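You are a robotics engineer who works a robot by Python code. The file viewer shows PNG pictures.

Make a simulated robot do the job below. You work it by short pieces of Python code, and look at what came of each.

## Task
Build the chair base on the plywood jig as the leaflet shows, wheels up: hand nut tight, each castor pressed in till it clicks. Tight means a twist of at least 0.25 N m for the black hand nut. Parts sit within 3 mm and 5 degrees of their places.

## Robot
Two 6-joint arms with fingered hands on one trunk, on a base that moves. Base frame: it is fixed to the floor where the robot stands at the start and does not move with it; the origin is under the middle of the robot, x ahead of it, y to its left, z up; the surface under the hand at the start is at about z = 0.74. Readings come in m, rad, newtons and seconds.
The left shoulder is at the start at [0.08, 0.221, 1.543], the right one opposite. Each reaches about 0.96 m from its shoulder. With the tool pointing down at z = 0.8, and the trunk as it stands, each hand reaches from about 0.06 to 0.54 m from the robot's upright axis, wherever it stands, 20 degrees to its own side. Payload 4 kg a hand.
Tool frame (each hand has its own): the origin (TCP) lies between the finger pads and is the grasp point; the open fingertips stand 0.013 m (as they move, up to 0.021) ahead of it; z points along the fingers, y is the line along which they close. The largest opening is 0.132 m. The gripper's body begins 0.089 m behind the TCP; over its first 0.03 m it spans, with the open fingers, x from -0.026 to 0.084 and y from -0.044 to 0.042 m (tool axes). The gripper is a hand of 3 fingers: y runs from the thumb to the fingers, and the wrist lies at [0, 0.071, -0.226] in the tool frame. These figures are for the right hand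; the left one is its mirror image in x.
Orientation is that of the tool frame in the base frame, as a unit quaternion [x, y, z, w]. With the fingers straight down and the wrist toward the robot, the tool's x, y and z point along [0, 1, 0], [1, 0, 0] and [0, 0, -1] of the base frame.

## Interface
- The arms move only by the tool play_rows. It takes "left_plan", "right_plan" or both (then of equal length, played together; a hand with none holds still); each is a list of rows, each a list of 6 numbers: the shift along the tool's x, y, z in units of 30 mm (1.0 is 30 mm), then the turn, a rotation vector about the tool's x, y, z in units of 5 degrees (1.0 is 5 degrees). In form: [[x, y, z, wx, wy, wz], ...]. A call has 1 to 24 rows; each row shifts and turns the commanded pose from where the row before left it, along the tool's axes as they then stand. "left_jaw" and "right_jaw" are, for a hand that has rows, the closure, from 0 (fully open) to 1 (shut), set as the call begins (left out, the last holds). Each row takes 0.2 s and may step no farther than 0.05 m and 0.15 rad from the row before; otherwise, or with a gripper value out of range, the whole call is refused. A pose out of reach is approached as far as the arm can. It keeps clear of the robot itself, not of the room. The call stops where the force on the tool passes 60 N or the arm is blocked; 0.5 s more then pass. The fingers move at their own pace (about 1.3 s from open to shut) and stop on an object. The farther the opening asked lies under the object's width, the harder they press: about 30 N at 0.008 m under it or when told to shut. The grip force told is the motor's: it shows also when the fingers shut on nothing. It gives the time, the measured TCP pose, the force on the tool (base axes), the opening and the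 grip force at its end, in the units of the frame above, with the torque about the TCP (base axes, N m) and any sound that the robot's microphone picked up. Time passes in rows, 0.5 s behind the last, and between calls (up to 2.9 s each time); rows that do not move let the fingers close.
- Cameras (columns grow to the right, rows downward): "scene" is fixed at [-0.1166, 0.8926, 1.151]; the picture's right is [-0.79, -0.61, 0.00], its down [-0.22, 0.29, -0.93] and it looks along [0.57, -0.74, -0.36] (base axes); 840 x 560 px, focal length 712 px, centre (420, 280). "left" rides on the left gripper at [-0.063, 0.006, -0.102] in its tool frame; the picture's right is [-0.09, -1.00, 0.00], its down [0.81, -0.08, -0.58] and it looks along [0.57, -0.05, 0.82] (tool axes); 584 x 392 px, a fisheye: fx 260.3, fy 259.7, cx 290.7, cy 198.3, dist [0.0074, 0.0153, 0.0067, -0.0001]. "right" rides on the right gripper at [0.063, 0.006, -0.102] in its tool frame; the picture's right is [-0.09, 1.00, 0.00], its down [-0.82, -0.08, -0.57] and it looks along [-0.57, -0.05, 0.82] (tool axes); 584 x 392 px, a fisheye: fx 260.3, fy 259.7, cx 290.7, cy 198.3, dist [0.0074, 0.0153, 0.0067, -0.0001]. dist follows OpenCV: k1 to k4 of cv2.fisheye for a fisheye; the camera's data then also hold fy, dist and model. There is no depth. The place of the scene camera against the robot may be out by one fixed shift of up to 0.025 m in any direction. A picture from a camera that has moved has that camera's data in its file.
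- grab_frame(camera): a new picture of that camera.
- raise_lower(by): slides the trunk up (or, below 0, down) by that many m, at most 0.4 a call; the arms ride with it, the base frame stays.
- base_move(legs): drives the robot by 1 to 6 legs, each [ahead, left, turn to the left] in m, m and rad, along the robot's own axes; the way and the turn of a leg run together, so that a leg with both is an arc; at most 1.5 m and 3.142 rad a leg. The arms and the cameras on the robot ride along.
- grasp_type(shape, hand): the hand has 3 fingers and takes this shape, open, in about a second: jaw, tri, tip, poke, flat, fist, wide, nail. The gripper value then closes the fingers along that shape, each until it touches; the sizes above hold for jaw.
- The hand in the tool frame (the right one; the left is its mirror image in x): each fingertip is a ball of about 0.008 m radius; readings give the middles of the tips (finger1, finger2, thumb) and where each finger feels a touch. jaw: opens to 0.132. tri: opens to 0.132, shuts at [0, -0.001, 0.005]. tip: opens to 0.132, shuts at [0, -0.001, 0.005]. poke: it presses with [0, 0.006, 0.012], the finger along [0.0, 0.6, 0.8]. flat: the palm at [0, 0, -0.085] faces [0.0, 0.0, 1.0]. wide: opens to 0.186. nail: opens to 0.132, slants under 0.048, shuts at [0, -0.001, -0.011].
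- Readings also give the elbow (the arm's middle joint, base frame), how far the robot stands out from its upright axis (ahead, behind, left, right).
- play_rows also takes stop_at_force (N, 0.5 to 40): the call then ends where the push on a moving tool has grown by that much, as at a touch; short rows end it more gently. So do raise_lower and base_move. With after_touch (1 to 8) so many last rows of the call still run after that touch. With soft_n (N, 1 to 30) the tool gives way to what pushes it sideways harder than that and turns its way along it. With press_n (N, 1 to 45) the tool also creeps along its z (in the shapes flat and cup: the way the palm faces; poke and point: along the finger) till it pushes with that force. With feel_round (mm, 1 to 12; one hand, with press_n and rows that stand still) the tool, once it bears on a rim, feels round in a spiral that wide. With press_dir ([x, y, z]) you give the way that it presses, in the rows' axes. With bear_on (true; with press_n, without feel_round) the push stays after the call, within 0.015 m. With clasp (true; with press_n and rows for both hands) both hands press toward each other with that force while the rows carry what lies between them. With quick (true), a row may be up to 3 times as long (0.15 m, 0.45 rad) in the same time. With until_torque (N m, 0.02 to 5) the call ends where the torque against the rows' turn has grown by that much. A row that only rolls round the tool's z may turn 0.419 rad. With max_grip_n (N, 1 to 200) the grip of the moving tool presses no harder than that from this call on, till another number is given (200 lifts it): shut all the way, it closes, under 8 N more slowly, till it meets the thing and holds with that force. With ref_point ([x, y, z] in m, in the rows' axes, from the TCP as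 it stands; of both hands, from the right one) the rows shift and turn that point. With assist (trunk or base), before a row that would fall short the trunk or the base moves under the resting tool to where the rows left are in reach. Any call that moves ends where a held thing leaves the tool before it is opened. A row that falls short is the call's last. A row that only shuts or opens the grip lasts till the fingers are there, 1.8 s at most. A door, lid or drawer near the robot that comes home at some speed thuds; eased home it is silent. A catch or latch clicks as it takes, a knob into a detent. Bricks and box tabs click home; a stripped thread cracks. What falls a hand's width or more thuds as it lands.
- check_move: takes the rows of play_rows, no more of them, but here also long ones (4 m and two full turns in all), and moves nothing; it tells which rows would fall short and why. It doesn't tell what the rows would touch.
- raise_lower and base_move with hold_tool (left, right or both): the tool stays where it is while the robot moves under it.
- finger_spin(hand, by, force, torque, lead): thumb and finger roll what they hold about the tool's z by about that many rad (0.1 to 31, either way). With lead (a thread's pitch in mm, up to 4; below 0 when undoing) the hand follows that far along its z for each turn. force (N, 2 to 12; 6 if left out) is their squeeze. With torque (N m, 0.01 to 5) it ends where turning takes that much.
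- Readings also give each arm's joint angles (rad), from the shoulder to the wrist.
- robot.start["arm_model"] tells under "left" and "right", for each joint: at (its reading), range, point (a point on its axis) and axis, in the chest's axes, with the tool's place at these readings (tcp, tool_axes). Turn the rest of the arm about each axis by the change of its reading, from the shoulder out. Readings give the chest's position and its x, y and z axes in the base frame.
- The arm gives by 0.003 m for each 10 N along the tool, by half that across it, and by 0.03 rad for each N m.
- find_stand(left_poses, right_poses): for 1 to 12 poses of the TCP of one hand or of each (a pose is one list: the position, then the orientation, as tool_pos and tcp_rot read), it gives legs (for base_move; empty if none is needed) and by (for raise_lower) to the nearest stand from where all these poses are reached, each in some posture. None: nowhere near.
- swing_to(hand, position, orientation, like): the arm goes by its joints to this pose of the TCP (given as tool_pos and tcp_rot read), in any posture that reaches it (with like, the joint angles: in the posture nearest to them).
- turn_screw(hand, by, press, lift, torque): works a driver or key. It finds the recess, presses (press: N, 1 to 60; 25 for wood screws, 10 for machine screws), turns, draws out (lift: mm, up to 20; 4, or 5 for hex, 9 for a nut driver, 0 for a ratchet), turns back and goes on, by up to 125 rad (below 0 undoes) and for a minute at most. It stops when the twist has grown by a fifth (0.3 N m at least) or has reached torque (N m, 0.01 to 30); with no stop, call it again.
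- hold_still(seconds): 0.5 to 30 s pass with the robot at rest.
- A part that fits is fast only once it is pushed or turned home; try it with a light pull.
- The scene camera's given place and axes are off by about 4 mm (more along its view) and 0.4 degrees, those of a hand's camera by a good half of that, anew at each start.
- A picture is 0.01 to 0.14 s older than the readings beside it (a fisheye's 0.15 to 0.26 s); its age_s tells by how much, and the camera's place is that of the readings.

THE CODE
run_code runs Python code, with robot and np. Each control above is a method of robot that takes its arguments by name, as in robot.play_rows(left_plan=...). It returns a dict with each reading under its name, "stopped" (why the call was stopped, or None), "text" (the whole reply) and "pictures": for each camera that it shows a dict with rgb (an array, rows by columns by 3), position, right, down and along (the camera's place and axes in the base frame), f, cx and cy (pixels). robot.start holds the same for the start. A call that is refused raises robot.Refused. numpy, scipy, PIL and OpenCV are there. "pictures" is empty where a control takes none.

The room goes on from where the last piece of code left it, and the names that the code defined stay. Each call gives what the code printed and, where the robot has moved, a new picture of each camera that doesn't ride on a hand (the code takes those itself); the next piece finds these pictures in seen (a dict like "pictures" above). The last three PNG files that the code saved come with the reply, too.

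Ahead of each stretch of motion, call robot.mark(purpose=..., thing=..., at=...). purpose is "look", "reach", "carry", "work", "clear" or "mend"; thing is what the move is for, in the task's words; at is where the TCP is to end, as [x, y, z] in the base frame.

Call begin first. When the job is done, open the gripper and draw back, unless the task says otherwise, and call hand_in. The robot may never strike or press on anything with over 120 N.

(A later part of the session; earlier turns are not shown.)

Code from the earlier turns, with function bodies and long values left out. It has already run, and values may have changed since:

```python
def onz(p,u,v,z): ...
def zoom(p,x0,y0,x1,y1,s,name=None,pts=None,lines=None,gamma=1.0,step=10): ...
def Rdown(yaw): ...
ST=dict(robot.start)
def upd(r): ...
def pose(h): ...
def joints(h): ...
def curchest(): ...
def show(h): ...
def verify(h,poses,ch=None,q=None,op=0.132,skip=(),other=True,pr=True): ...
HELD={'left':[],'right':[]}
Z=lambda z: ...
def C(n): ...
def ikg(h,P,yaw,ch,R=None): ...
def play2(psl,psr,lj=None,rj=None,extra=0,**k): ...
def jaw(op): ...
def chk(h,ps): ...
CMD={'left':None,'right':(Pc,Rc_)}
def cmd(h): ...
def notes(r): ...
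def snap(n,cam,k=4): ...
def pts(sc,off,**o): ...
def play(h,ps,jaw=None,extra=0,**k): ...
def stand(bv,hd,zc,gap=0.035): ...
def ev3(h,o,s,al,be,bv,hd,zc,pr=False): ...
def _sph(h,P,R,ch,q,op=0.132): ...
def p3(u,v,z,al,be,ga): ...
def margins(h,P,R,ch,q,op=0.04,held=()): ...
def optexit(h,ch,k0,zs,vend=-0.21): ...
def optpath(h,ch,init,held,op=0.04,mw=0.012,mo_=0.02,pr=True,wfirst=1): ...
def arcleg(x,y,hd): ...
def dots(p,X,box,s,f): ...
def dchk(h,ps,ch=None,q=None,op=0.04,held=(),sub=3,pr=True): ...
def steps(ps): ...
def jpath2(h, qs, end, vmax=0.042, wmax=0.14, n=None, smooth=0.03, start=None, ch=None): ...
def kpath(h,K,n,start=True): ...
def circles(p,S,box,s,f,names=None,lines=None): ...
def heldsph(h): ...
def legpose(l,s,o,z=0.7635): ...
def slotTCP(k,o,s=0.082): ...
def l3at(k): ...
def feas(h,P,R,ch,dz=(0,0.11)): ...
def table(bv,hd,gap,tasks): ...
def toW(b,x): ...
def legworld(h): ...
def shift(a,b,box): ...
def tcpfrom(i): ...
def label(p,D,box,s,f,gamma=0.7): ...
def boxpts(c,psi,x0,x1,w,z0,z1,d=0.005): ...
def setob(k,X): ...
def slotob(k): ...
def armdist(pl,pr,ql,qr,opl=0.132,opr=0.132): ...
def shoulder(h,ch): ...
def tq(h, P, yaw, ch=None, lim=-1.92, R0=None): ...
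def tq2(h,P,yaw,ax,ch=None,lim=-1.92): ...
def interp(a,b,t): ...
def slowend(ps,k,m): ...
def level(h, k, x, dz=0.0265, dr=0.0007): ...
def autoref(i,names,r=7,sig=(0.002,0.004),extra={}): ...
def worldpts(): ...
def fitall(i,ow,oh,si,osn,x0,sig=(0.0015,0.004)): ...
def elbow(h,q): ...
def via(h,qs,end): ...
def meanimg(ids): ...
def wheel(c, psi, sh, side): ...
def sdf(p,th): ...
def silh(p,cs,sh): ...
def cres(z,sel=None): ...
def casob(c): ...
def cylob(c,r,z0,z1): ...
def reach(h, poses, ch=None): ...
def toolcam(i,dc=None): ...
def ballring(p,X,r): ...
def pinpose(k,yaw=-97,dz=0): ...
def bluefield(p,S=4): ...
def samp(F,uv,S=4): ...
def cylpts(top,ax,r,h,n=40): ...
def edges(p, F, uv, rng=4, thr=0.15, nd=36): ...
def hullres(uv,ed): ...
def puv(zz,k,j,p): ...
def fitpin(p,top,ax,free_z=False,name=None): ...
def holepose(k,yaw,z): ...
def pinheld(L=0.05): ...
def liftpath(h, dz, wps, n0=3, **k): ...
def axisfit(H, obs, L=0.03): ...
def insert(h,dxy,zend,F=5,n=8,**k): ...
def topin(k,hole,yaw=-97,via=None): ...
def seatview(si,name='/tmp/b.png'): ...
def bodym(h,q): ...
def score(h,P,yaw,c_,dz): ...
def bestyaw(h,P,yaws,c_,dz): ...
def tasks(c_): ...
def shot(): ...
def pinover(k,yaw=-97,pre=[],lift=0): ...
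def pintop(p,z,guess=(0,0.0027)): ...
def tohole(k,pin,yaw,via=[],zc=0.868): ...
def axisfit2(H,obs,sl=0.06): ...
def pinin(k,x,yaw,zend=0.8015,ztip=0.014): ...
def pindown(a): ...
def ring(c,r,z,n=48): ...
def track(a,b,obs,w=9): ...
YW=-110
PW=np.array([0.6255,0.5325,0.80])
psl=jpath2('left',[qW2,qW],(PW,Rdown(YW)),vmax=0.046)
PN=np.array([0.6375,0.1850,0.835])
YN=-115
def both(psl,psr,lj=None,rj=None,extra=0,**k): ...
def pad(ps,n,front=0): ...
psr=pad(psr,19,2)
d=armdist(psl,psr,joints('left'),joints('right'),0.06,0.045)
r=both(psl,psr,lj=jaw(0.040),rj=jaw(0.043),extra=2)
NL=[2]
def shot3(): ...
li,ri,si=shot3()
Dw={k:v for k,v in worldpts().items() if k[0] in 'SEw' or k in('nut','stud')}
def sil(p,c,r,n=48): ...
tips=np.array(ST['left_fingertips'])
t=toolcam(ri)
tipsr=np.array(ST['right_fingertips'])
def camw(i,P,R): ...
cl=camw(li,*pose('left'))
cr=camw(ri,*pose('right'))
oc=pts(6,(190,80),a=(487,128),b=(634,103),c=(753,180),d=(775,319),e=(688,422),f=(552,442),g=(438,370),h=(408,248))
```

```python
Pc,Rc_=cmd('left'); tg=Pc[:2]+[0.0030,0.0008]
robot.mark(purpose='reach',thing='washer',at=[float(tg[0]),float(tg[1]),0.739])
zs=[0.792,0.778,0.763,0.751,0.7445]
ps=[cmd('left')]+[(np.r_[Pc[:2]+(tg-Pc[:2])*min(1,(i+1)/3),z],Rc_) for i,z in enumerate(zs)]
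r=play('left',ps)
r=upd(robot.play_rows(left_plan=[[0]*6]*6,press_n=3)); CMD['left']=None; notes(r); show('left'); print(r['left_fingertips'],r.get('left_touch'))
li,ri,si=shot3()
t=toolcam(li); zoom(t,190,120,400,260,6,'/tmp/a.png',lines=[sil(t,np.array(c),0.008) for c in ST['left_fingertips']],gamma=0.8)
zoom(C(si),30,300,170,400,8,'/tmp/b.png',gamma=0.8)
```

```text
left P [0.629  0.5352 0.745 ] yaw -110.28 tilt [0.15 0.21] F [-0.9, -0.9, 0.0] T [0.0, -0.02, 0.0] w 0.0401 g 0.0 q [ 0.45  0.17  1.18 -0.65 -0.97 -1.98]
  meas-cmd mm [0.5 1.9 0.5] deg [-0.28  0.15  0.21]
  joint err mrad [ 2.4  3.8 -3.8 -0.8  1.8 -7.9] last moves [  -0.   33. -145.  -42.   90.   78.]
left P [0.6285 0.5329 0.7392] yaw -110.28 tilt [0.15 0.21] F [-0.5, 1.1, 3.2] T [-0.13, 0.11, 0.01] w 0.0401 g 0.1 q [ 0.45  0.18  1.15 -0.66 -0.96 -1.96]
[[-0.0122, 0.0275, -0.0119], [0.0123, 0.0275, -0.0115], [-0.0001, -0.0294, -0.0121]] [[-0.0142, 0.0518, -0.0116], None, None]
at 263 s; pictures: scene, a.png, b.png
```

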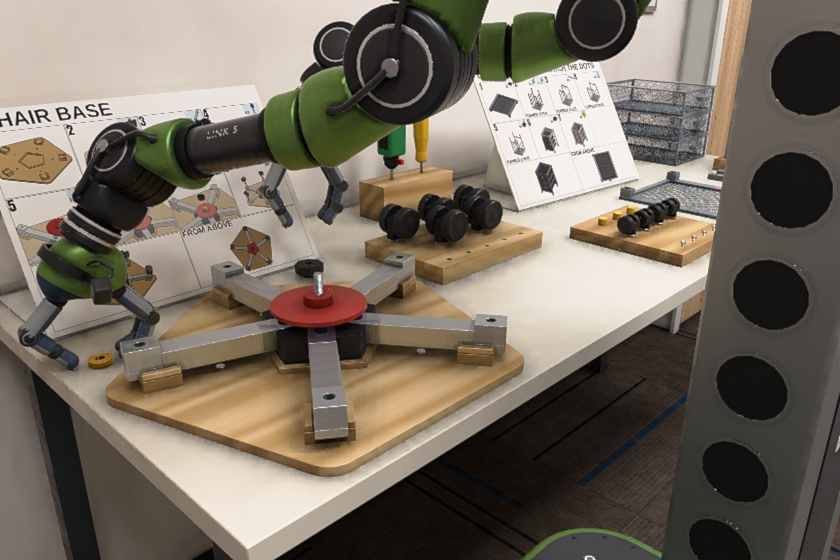

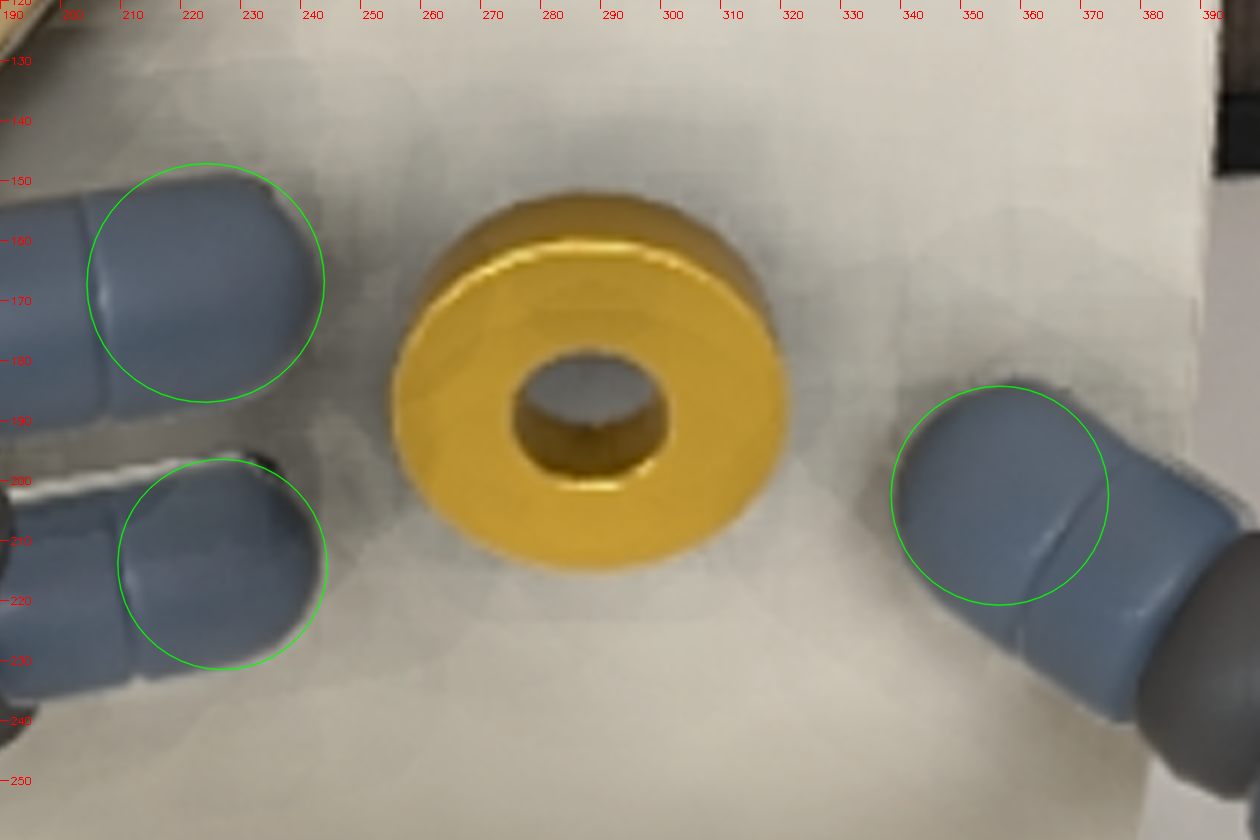

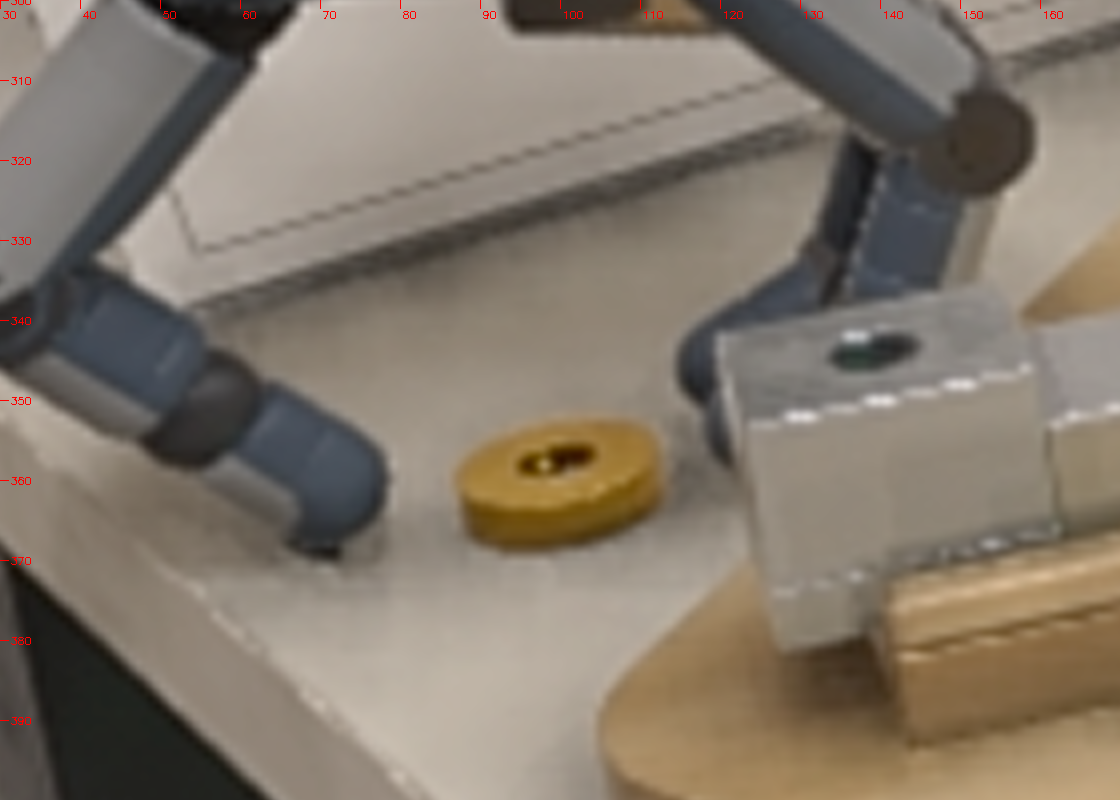

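```python
r=upd(robot.play_rows(left_plan=[[0]*6]*4,left_jaw=1.0,max_grip_n=5,press_n=3)); CMD['left']=None; notes(r); show('left'); print(r['left_fingertips'],r.get('left_touch'))
li,ri,si=shot3()
t=toolcam(li); zoom(t,190,120,400,260,6,'/tmp/a.png',lines=[sil(t,np.array(c),0.008) for c in ST['left_fingertips']],gamma=0.8)
zoom(C(si),30,300,170,400,8,'/tmp/b.png',gamma=0.8)
```

```text
left P [0.6284 0.5347 0.7393] yaw -110.28 tilt [0.27 0.19] F [0.1, 0.6, 2.3] T [0.01, -0.03, -0.02] w 0.0202 g 4.6 q [ 0.45  0.18  1.14 -0.66 -0.96 -1.96]
[[-0.0119, 0.0189, -0.0107], [0.0127, 0.0184, -0.0112], [-0.0004, -0.0179, -0.0122]] [[-0.0078, 0.0126, -0.0055], [0.007, 0.0131, -0.0066], [0.0001, -0.0117, -0.0089]]
at 265 s; pictures: scene, a.png, b.png
```

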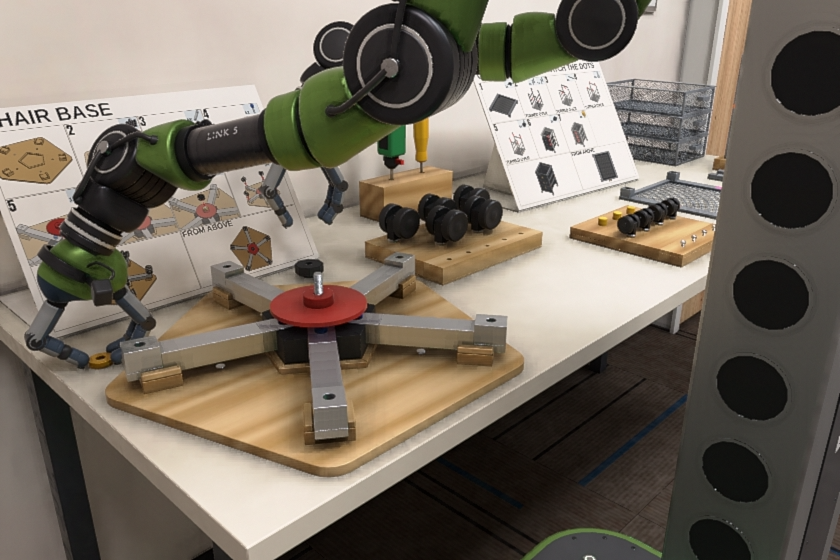

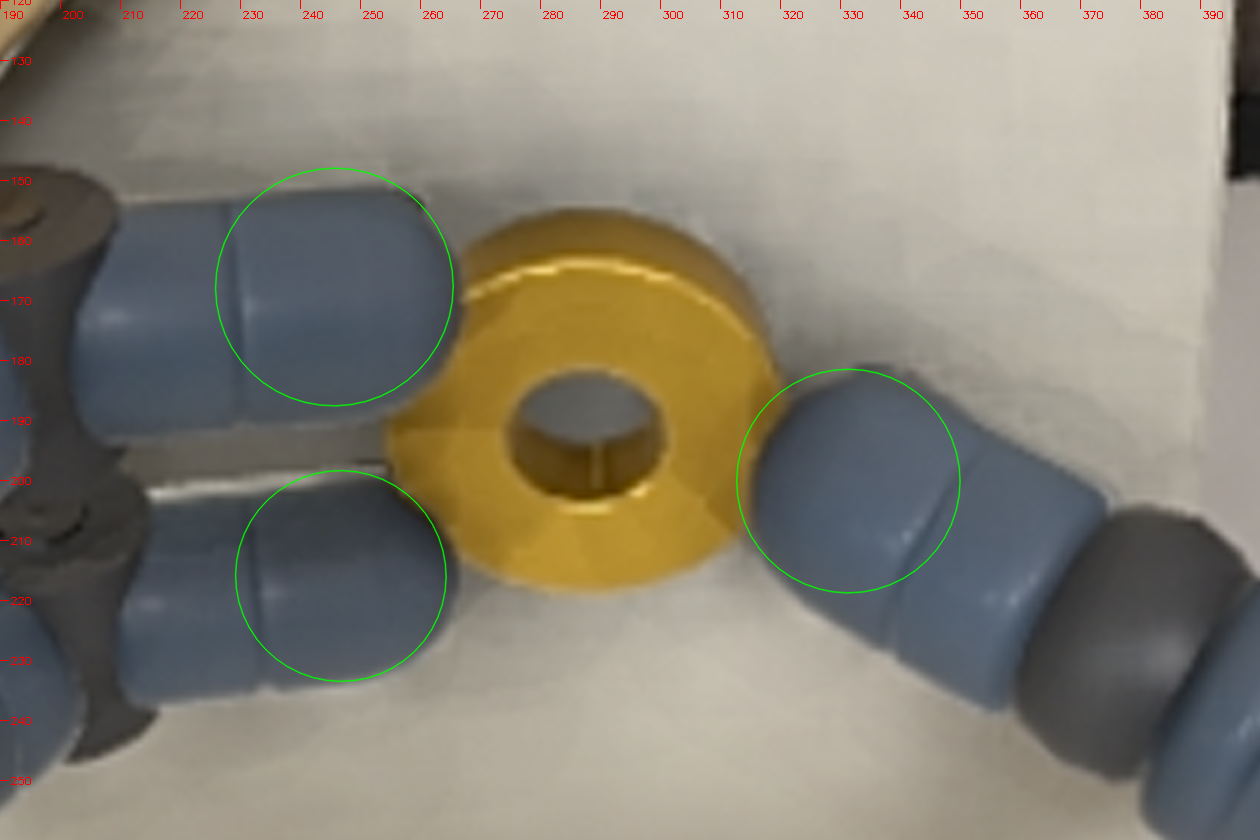

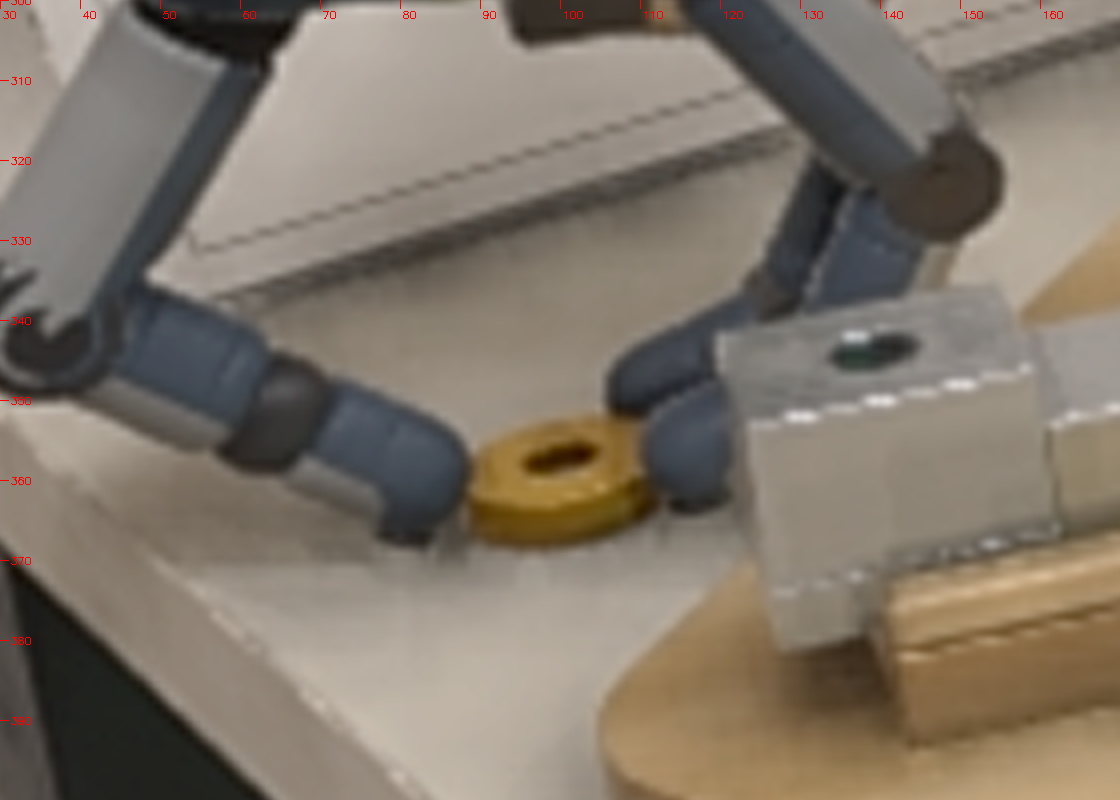

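```python
robot.mark(purpose='carry',thing='washer',at=[0.440,0.358,0.822])
Pc,Rc_=cmd('left'); print(Pc)
ps=[cmd('left')]+[(Pc+Z(d),Rc_) for d in(0.005,0.012,0.020)]
r=play('left',ps,extra=1); print(r['left_fingertips'],r.get('left_touch'))
l0=li; li,ri,si=shot3()
t=toolcam(li); zoom(t,190,120,400,260,6,'/tmp/a.png',lines=[sil(t,np.array(c),0.008) for c in ST['left_fingertips']],gamma=0.8)
zoom(C(si),30,290,170,390,8,'/tmp/b.png',gamma=0.8)
```

```text
[0.6288 0.5341 0.737 ]
left P [0.6287 0.5341 0.7561] yaw -110.28 tilt [0.27 0.19] F [0.4, -0.3, -0.8] T [-0.05, -0.03, 0.0] w 0.0201 g 5.3 q [ 0.44  0.16  1.23 -0.64 -1.   -2.  ]
  meas-cmd mm [-0.1 -0.  -0.9] deg [-0.24  0.19  0.32]
  joint err mrad [-2.2  2.8 -6.6 -4.6  0.3 -1.2] last moves [ -0. -22.  90.  29. -55. -51.]
[[-0.0119, 0.0189, -0.0107], [0.0127, 0.0184, -0.0112], [-0.0004, -0.0179, -0.0122]] [[-0.0076, 0.0126, -0.0069], [0.0059, 0.0135, -0.0079], [-0.0005, -0.0115, -0.0091]]
at 266 s; pictures: scene, a.png, b.png
```

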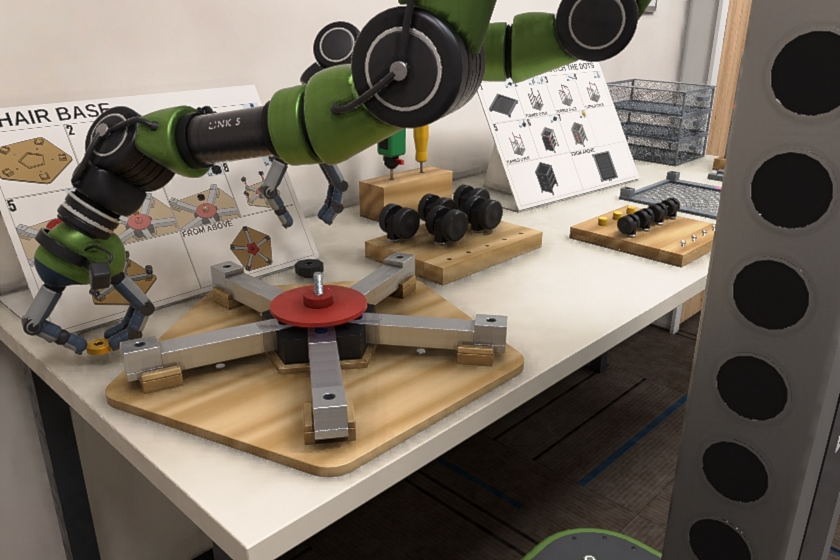

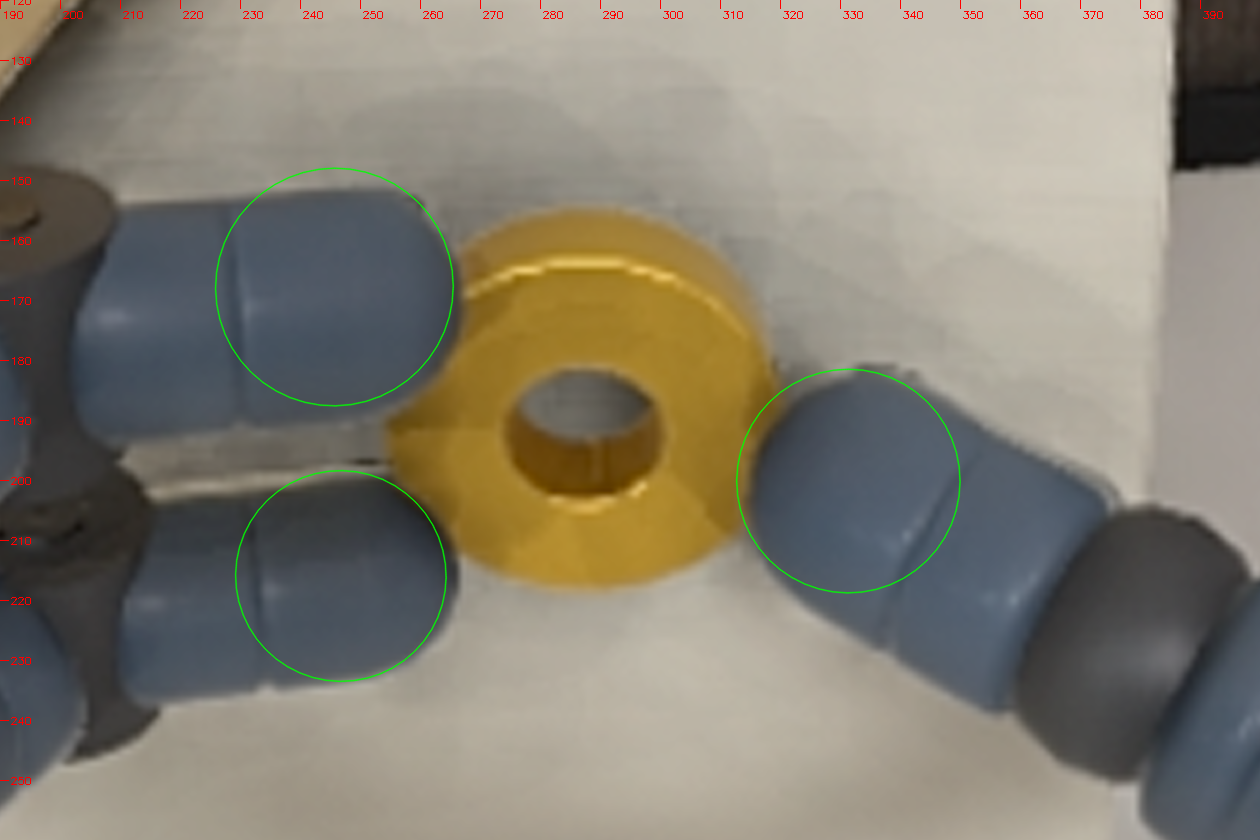

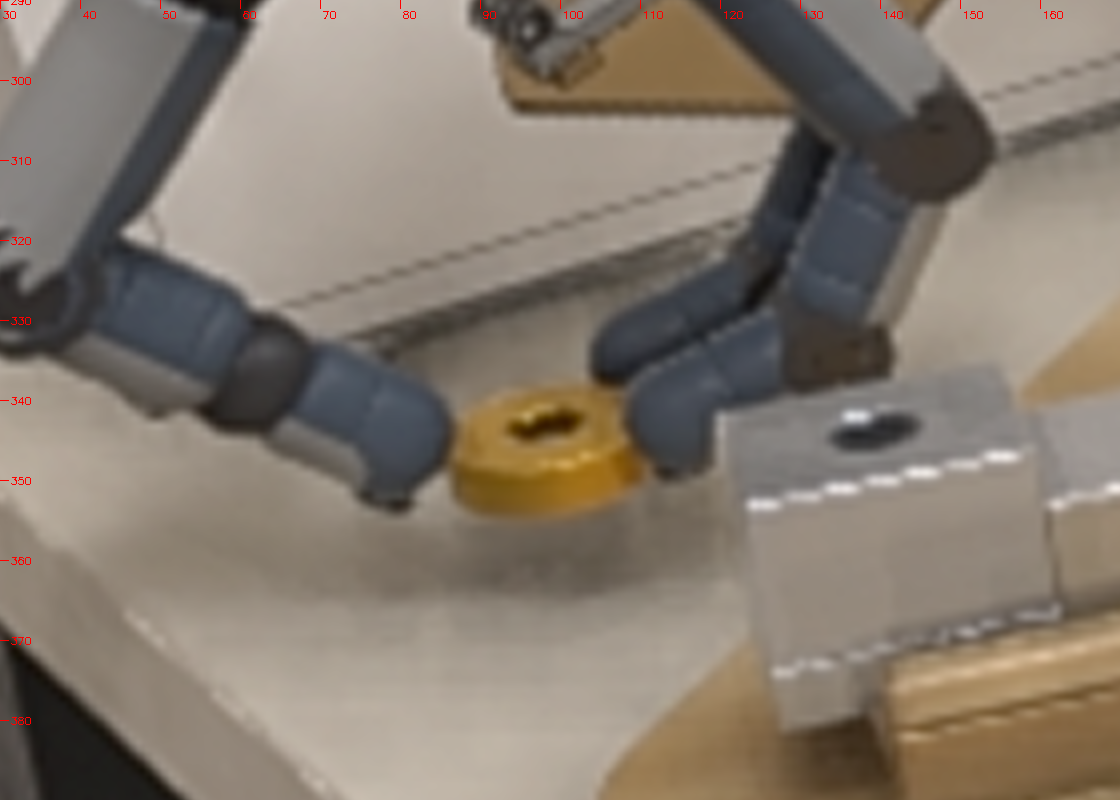

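```python
WG=onz(toolcam(li),287.3,192.6,-0.0085); print(WG)
Rw=Rdown(YW); T0=np.r_[(np.array([0.4410,0.3580,0])-Rw@WG)[:2],0.8535]
HELD['left']=[(np.array([0,0,-0.005]),0.012)]
ps=liftpath('left',0.035,[np.r_[0.575,0.485,0.855,YW,0,0],np.r_[T0[:2]+[0.03,0.028],0.875,YW,0,0],np.r_[T0,YW,0,0]],v=0.028,blend=0.03); ps=slowend(ps,2,3)
steps(ps); verify('left',ps,op=0.06); ok=chk('left',ps); print(np.array([p[0] for p in ps]).round(3))
d=armdist(ps,[pose('right')]*len(ps),joints('left'),joints('right'),0.06,0.045)
```

```text
[ 0.      0.001  -0.0085]
max step 0.026 m 0.001 rad
left 16 rows; ikerr 0.0000 margin (0.49, 2, 13) dq 0.12 clear (0.001, 'stud', 'held', 16) other arm 0.151 qend [-0.05 -0.42  2.07 -0.69 -1.51 -1.76]
every row is in reach
[[0.629 0.534 0.757]
 [0.629 0.534 0.763]
 [0.629 0.534 0.776]
 [0.629 0.534 0.792]
 [0.618 0.525 0.804]
 [0.604 0.511 0.821]
 [0.589 0.498 0.839]
 [0.572 0.482 0.852]
 [0.554 0.465 0.859]
 [0.535 0.447 0.863]
 [0.516 0.429 0.866]
 [0.496 0.411 0.87 ]
 [0.477 0.393 0.871]
 [0.459 0.375 0.865]
 [0.451 0.368 0.86 ]
 [0.445 0.362 0.856]
 [0.441 0.359 0.854]]
arms (0.151, 'wrist', 'fore1', 15)
at 266 s; pictures: scene
```

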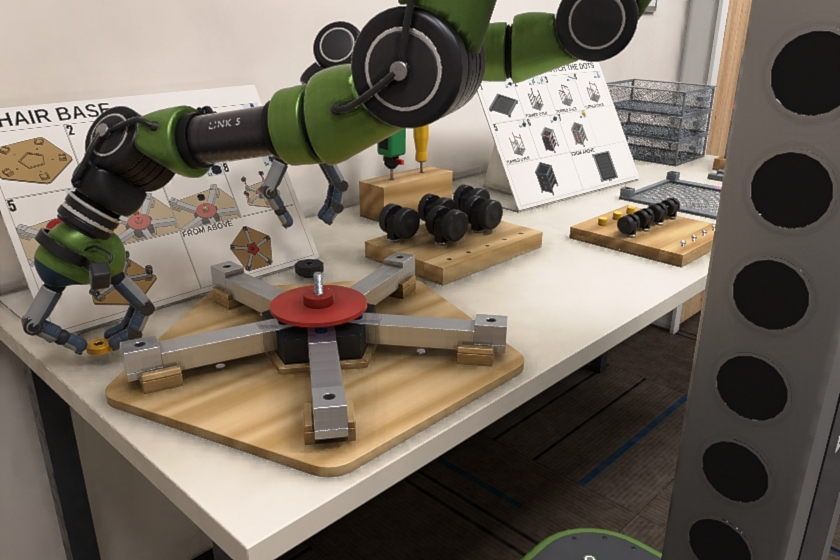

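```python
r=play('left',ps,extra=2); print(r['left_fingertips'],r.get('left_touch'))
li,ri,si=shot3()
H=np.array([0.4408,0.3565,0.849])
zoom(C(li),190,100,400,260,6,'/tmp/a.png',gamma=0.8,lines=[ring(H,0.004,0.849)])
zoom(C(si),270,235,370,315,12,'/tmp/b.png',gamma=0.8)
label(C(li),{k:v for k,v in worldpts().items() if k[0] in 'SEt' or k in('nut','stud')},(0,0,584,392),2,'/tmp/c.png',gamma=0.9)
```

```text
STOPPED stopped in row 15 (left hand): the held thing left the tool; the commanded pose is now the measured one
  >> stopped in row 15 (left hand): the held thing left the tool; the commanded pose is now the measured one
left P [0.4668 0.3809 0.8673] yaw -110.28 tilt [0.47 0.03] F [-0.1, 0.0, 0.1] T [-0.03, 0.02, -0.03] w 0.0071 g 0.1 q [ 0.05 -0.37  2.08 -0.68 -1.5  -1.88]
[[-0.0128, 0.0122, -0.0099], [0.0115, 0.0117, -0.0113], [0.0004, -0.0121, -0.0115]] None
at 269 s; pictures: scene, a.png, b.png, c.png
```

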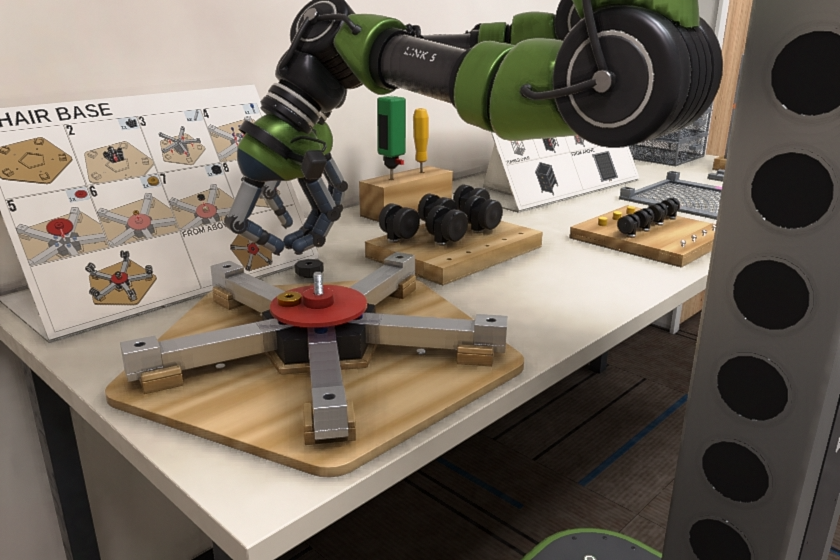

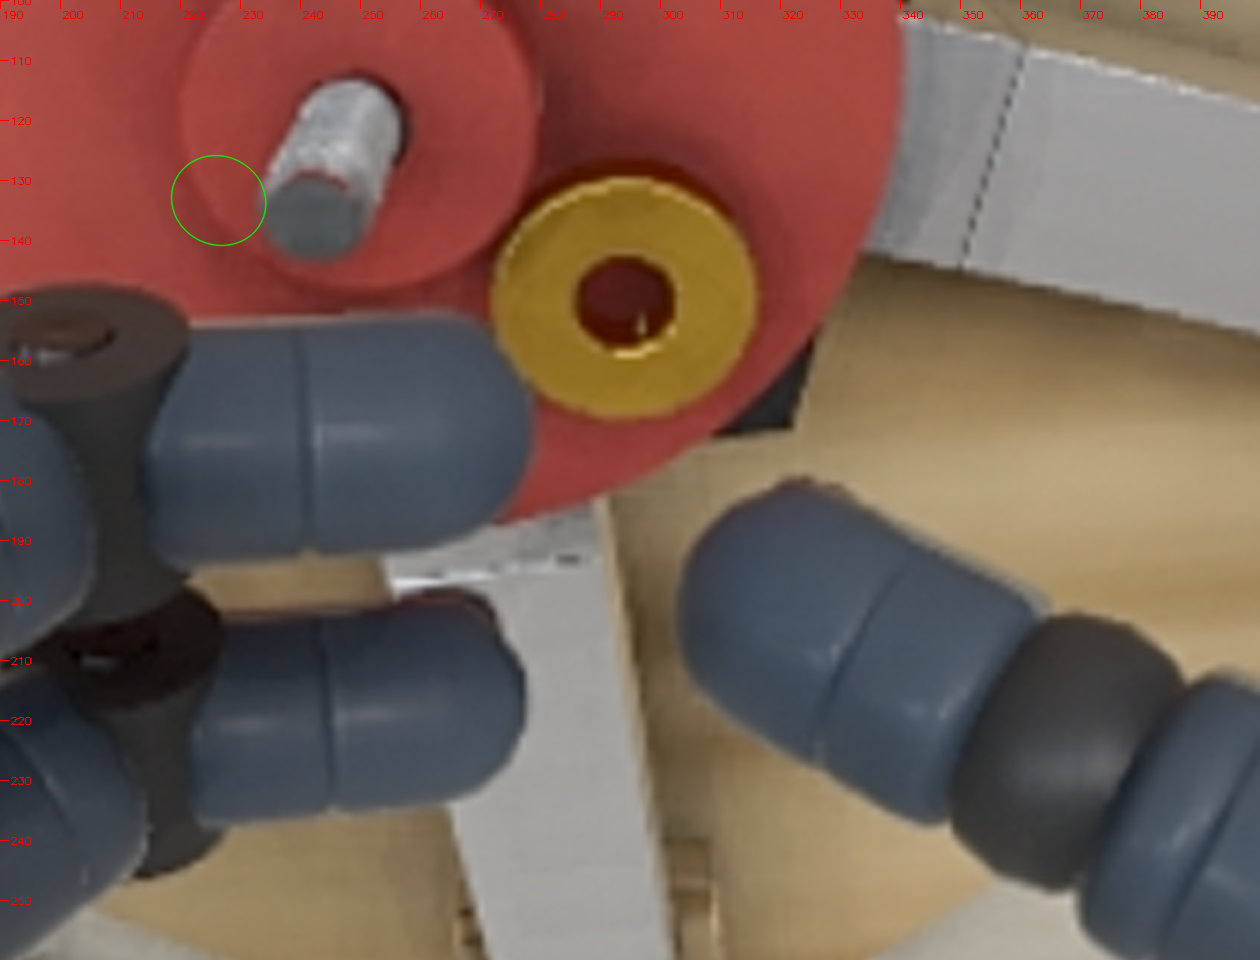

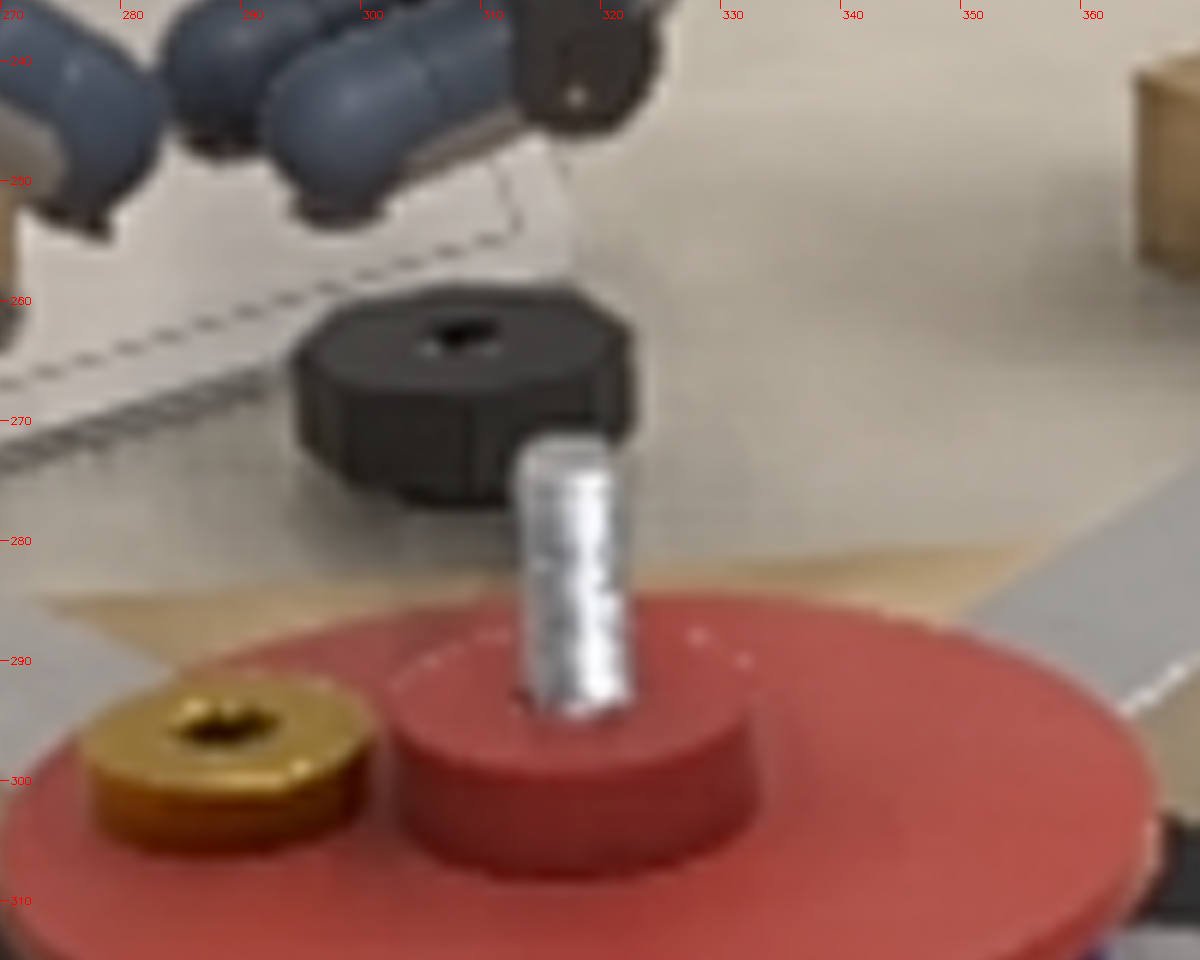

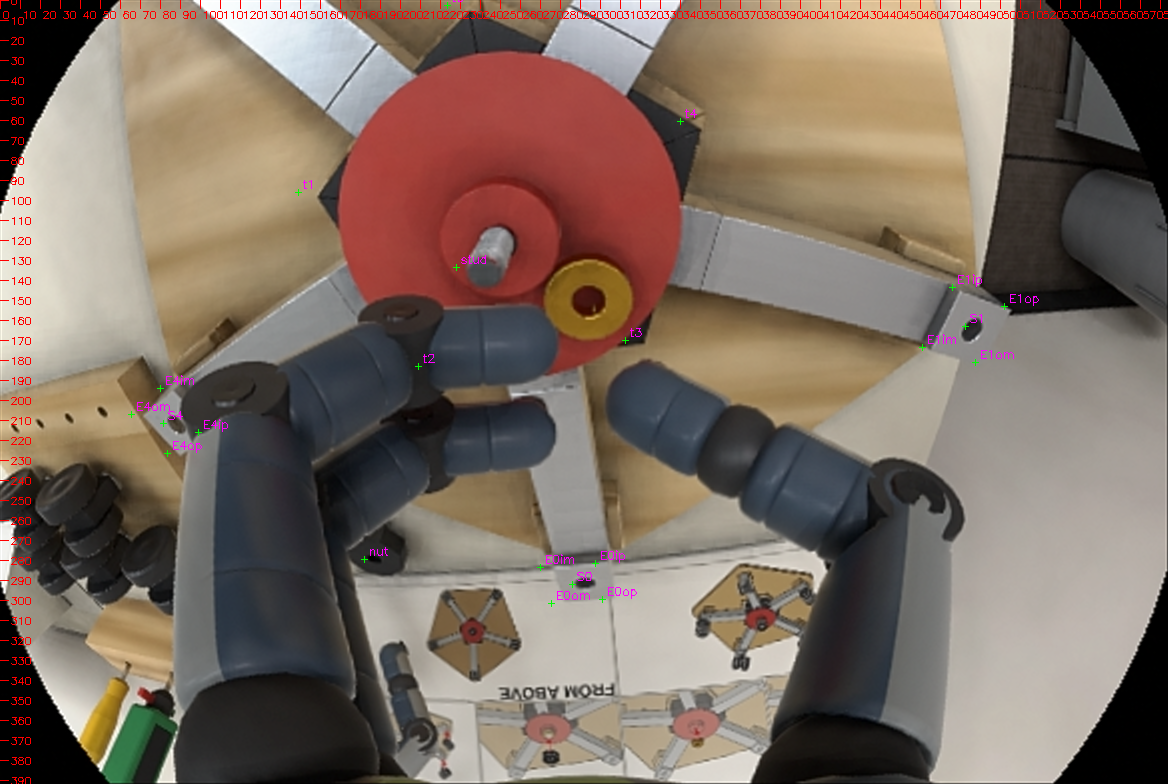

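```python
HELD['left']=[]
r=upd(robot.hold_still(seconds=0.5)); print(r['text'][-200:]); show('left')
li,ri,si=shot3()
label(C(li),{k:v for k,v in worldpts().items() if k[0] in 'SEt' or k in('nut','stud')},(0,0,584,392),2,'/tmp/c.png',gamma=0.9)
zoom(C(li),170,70,380,220,6,'/tmp/a.png',gamma=0.8,lines=[ring(H,0.004,0.849)])
Wp=onz(C(si),288.8,295.6,0.8186); print(Wp, np.linalg.norm((Wp-H)[:2]), np.degrees(np.arctan2(*(Wp-H)[1::-1])))
ch=curchest()
for h in('left','right'):
  for dz in(0,0.06,0.12,-0.06):
    c2=(ch[0]+Z(dz),ch[1])
    for y in(-55,-40,140):
        q,e,rel=ikg(h,np.r_[Wp[:2],0.807],y,c2); q2,e2,rel=ikg(h,np.r_[0.441,0.358,0.86],y,c2); print(h,dz,y,q.round(2),'%.4f'%e,'body %.3f'%bodym(h,q),'| stud',q2.round(2),'%.4f'%e2)
```

```text
ading: [0.0931, 0.1241, -0.114]
stands out: [0.62, 0.29, 0.37, 0.319]
chest position: [0.0948, 0.121, 1.4461]
chest axes: [[0.9928, -0.1199, -0.0016], [0.1199, 0.9928, -0.0008], [0.0017, 0.0006, 1.0]]
left P [0.4665 0.3813 0.8675] yaw -110.28 tilt [0.47 0.03] F [-0.5, 0.2, 0.2] T [-0.02, 0.01, 0.01] w 0.0001 g 4.9 q [ 0.05 -0.37  2.08 -0.68 -1.5  -1.88]
[0.469  0.3768 0.8186] 0.03475012732560338 35.77543304222106
left 0 -55 [ 0.09 -0.18  1.75 -0.59 -1.97 -1.05] 0.0000 body 0.067 | stud [ 0.02 -0.25  1.97 -0.61 -2.13 -1.08] 0.0000
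left 0 -40 [ 0.13 -0.14  1.71 -0.5  -2.08 -0.84] 0.0000 body 0.068 | stud [ 0.06 -0.22  1.94 -0.51 -2.24 -0.86] 0.0000
left 0 140 [ 0.52 -0.38  1.91  0.65 -1.24  1.92] 0.0000 body -0.001 | stud [ 0.49 -0.48  2.13  0.62 -1.32  2.02] 0.0000
left 0.06 -55 [ 0.09 -0.14  1.54 -0.56 -1.82 -0.95] 0.0000 body 0.068 | stud [ 0.02 -0.24  1.78 -0.56 -1.98 -0.97] 0.0000
left 0.06 -40 [ 0.13 -0.11  1.5  -0.46 -1.93 -0.75] 0.0000 body 0.069 | stud [ 0.06 -0.21  1.76 -0.46 -2.09 -0.76] 0.0000
left 0.06 140 [ 0.52 -0.34  1.7   0.69 -1.11  1.8 ] 0.0000 body 0.012 | stud [ 0.49 -0.46  1.94  0.65 -1.19  1.91] 0.0000
left 0.12 -55 [ 0.09 -0.08  1.29 -0.54 -1.66 -0.85] 0.0000 body 0.070 | stud [ 0.02 -0.21  1.57 -0.53 -1.83 -0.87] 0.0000
left 0.12 -40 [ 0.13 -0.04  1.25 -0.44 -1.76 -0.66] 0.0000 body 0.072 | stud [ 0.06 -0.18  1.55 -0.42 -1.93 -0.68] 0.0000
left 0.12 140 [ 0.52 -0.28  1.46  0.76 -0.98  1.67] 0.0000 body 0.035 | stud [ 0.49 -0.42  1.73  0.7  -1.06  1.8 ] 0.0000
left -0.06 -55 [ 0.09 -0.18  1.92 -0.64 -2.11 -1.16] 0.0000 body 0.067 | stud [ 0.02 -0.23  2.13 -0.69 -2.27 -1.21] 0.0000
left -0.06 -40 [ 0.13 -0.14  1.89 -0.56 -2.24 -0.94] 0.0000 body 0.067 | stud [ 0.06 -0.2   2.1  -0.6  -2.4  -0.99] 0.0000
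left -0.06 140 [ 0.52 -0.39  2.09  0.62 -1.38  2.02] 0.0000 body -0.005 | stud [ 0.49 -0.47  2.3   0.6  -1.47  2.12] 0.0000
right 0 -55 [-0.98  0.6   0.7   0.73 -1.21  1.59] 0.0000 body 0.202 | stud [-1.    0.42  1.16  0.68 -1.41  1.79] 0.0000
right 0 -40 [-0.98  0.72  0.49  0.73 -1.3   1.32] 0.0000 body 0.221 | stud [-1.    0.49  1.06  0.7  -1.55  1.56] 0.0000
right 0 140 [-1.22  0.91  0.1  -0.71 -1.28 -1.04] 0.0056 body 0.177 | stud [-1.25  0.55  0.95 -0.67 -1.68 -1.33] 0.0000
right 0.06 -55 [-0.98  0.68  0.4   0.78 -1.03  1.43] 0.0205 body 0.214 | stud [-1.    0.47  0.91  0.71 -1.25  1.65] 0.0000
right 0.06 -40 [-0.98  0.69  0.4   0.72 -1.21  1.26] 0.0340 body 0.217 | stud [-1.    0.54  0.78  0.71 -1.38  1.41] 0.0000
right 0.06 140 [-1.22  0.71  0.4  -0.66 -1.34 -1.12] 0.0449 body 0.161 | stud [-1.25  0.64  0.61 -0.67 -1.49 -1.18] 0.0000
right 0.12 -55 [-0.98  0.62  0.4   0.75 -0.97  1.43] 0.0642 body 0.204 | stud [-1.    0.63  0.43  0.81 -1.02  1.41] 0.0000
right 0.12 -40 [-0.98  0.63  0.4   0.7  -1.14  1.24] 0.0749 body 0.208 | stud [-1.    0.64  0.44  0.76 -1.19  1.24] 0.0094
right 0.12 140 [-1.22  0.65  0.4  -0.64 -1.28 -1.09] 0.0842 body 0.156 | stud [-1.25  0.68  0.4  -0.67 -1.34 -1.07] 0.0268
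right -0.06 -55 [-0.98  0.53  1.    0.69 -1.38  1.74] 0.0000 body 0.191 | stud [-1.    0.42  1.33  0.67 -1.54  1.9 ] 0.0000
right -0.06 -40 [-0.98  0.6   0.88  0.7  -1.51  1.51] 0.0000 body 0.203 | stud [-1.    0.48  1.25  0.7  -1.69  1.67] 0.0000
right -0.06 140 [-1.22  0.67  0.76 -0.68 -1.61 -1.31] 0.0000 body 0.158 | stud [-1.25  0.53  1.16 -0.7  -1.82 -1.45] 0.0000
at 270 s; pictures: scene, c.png, a.png
```

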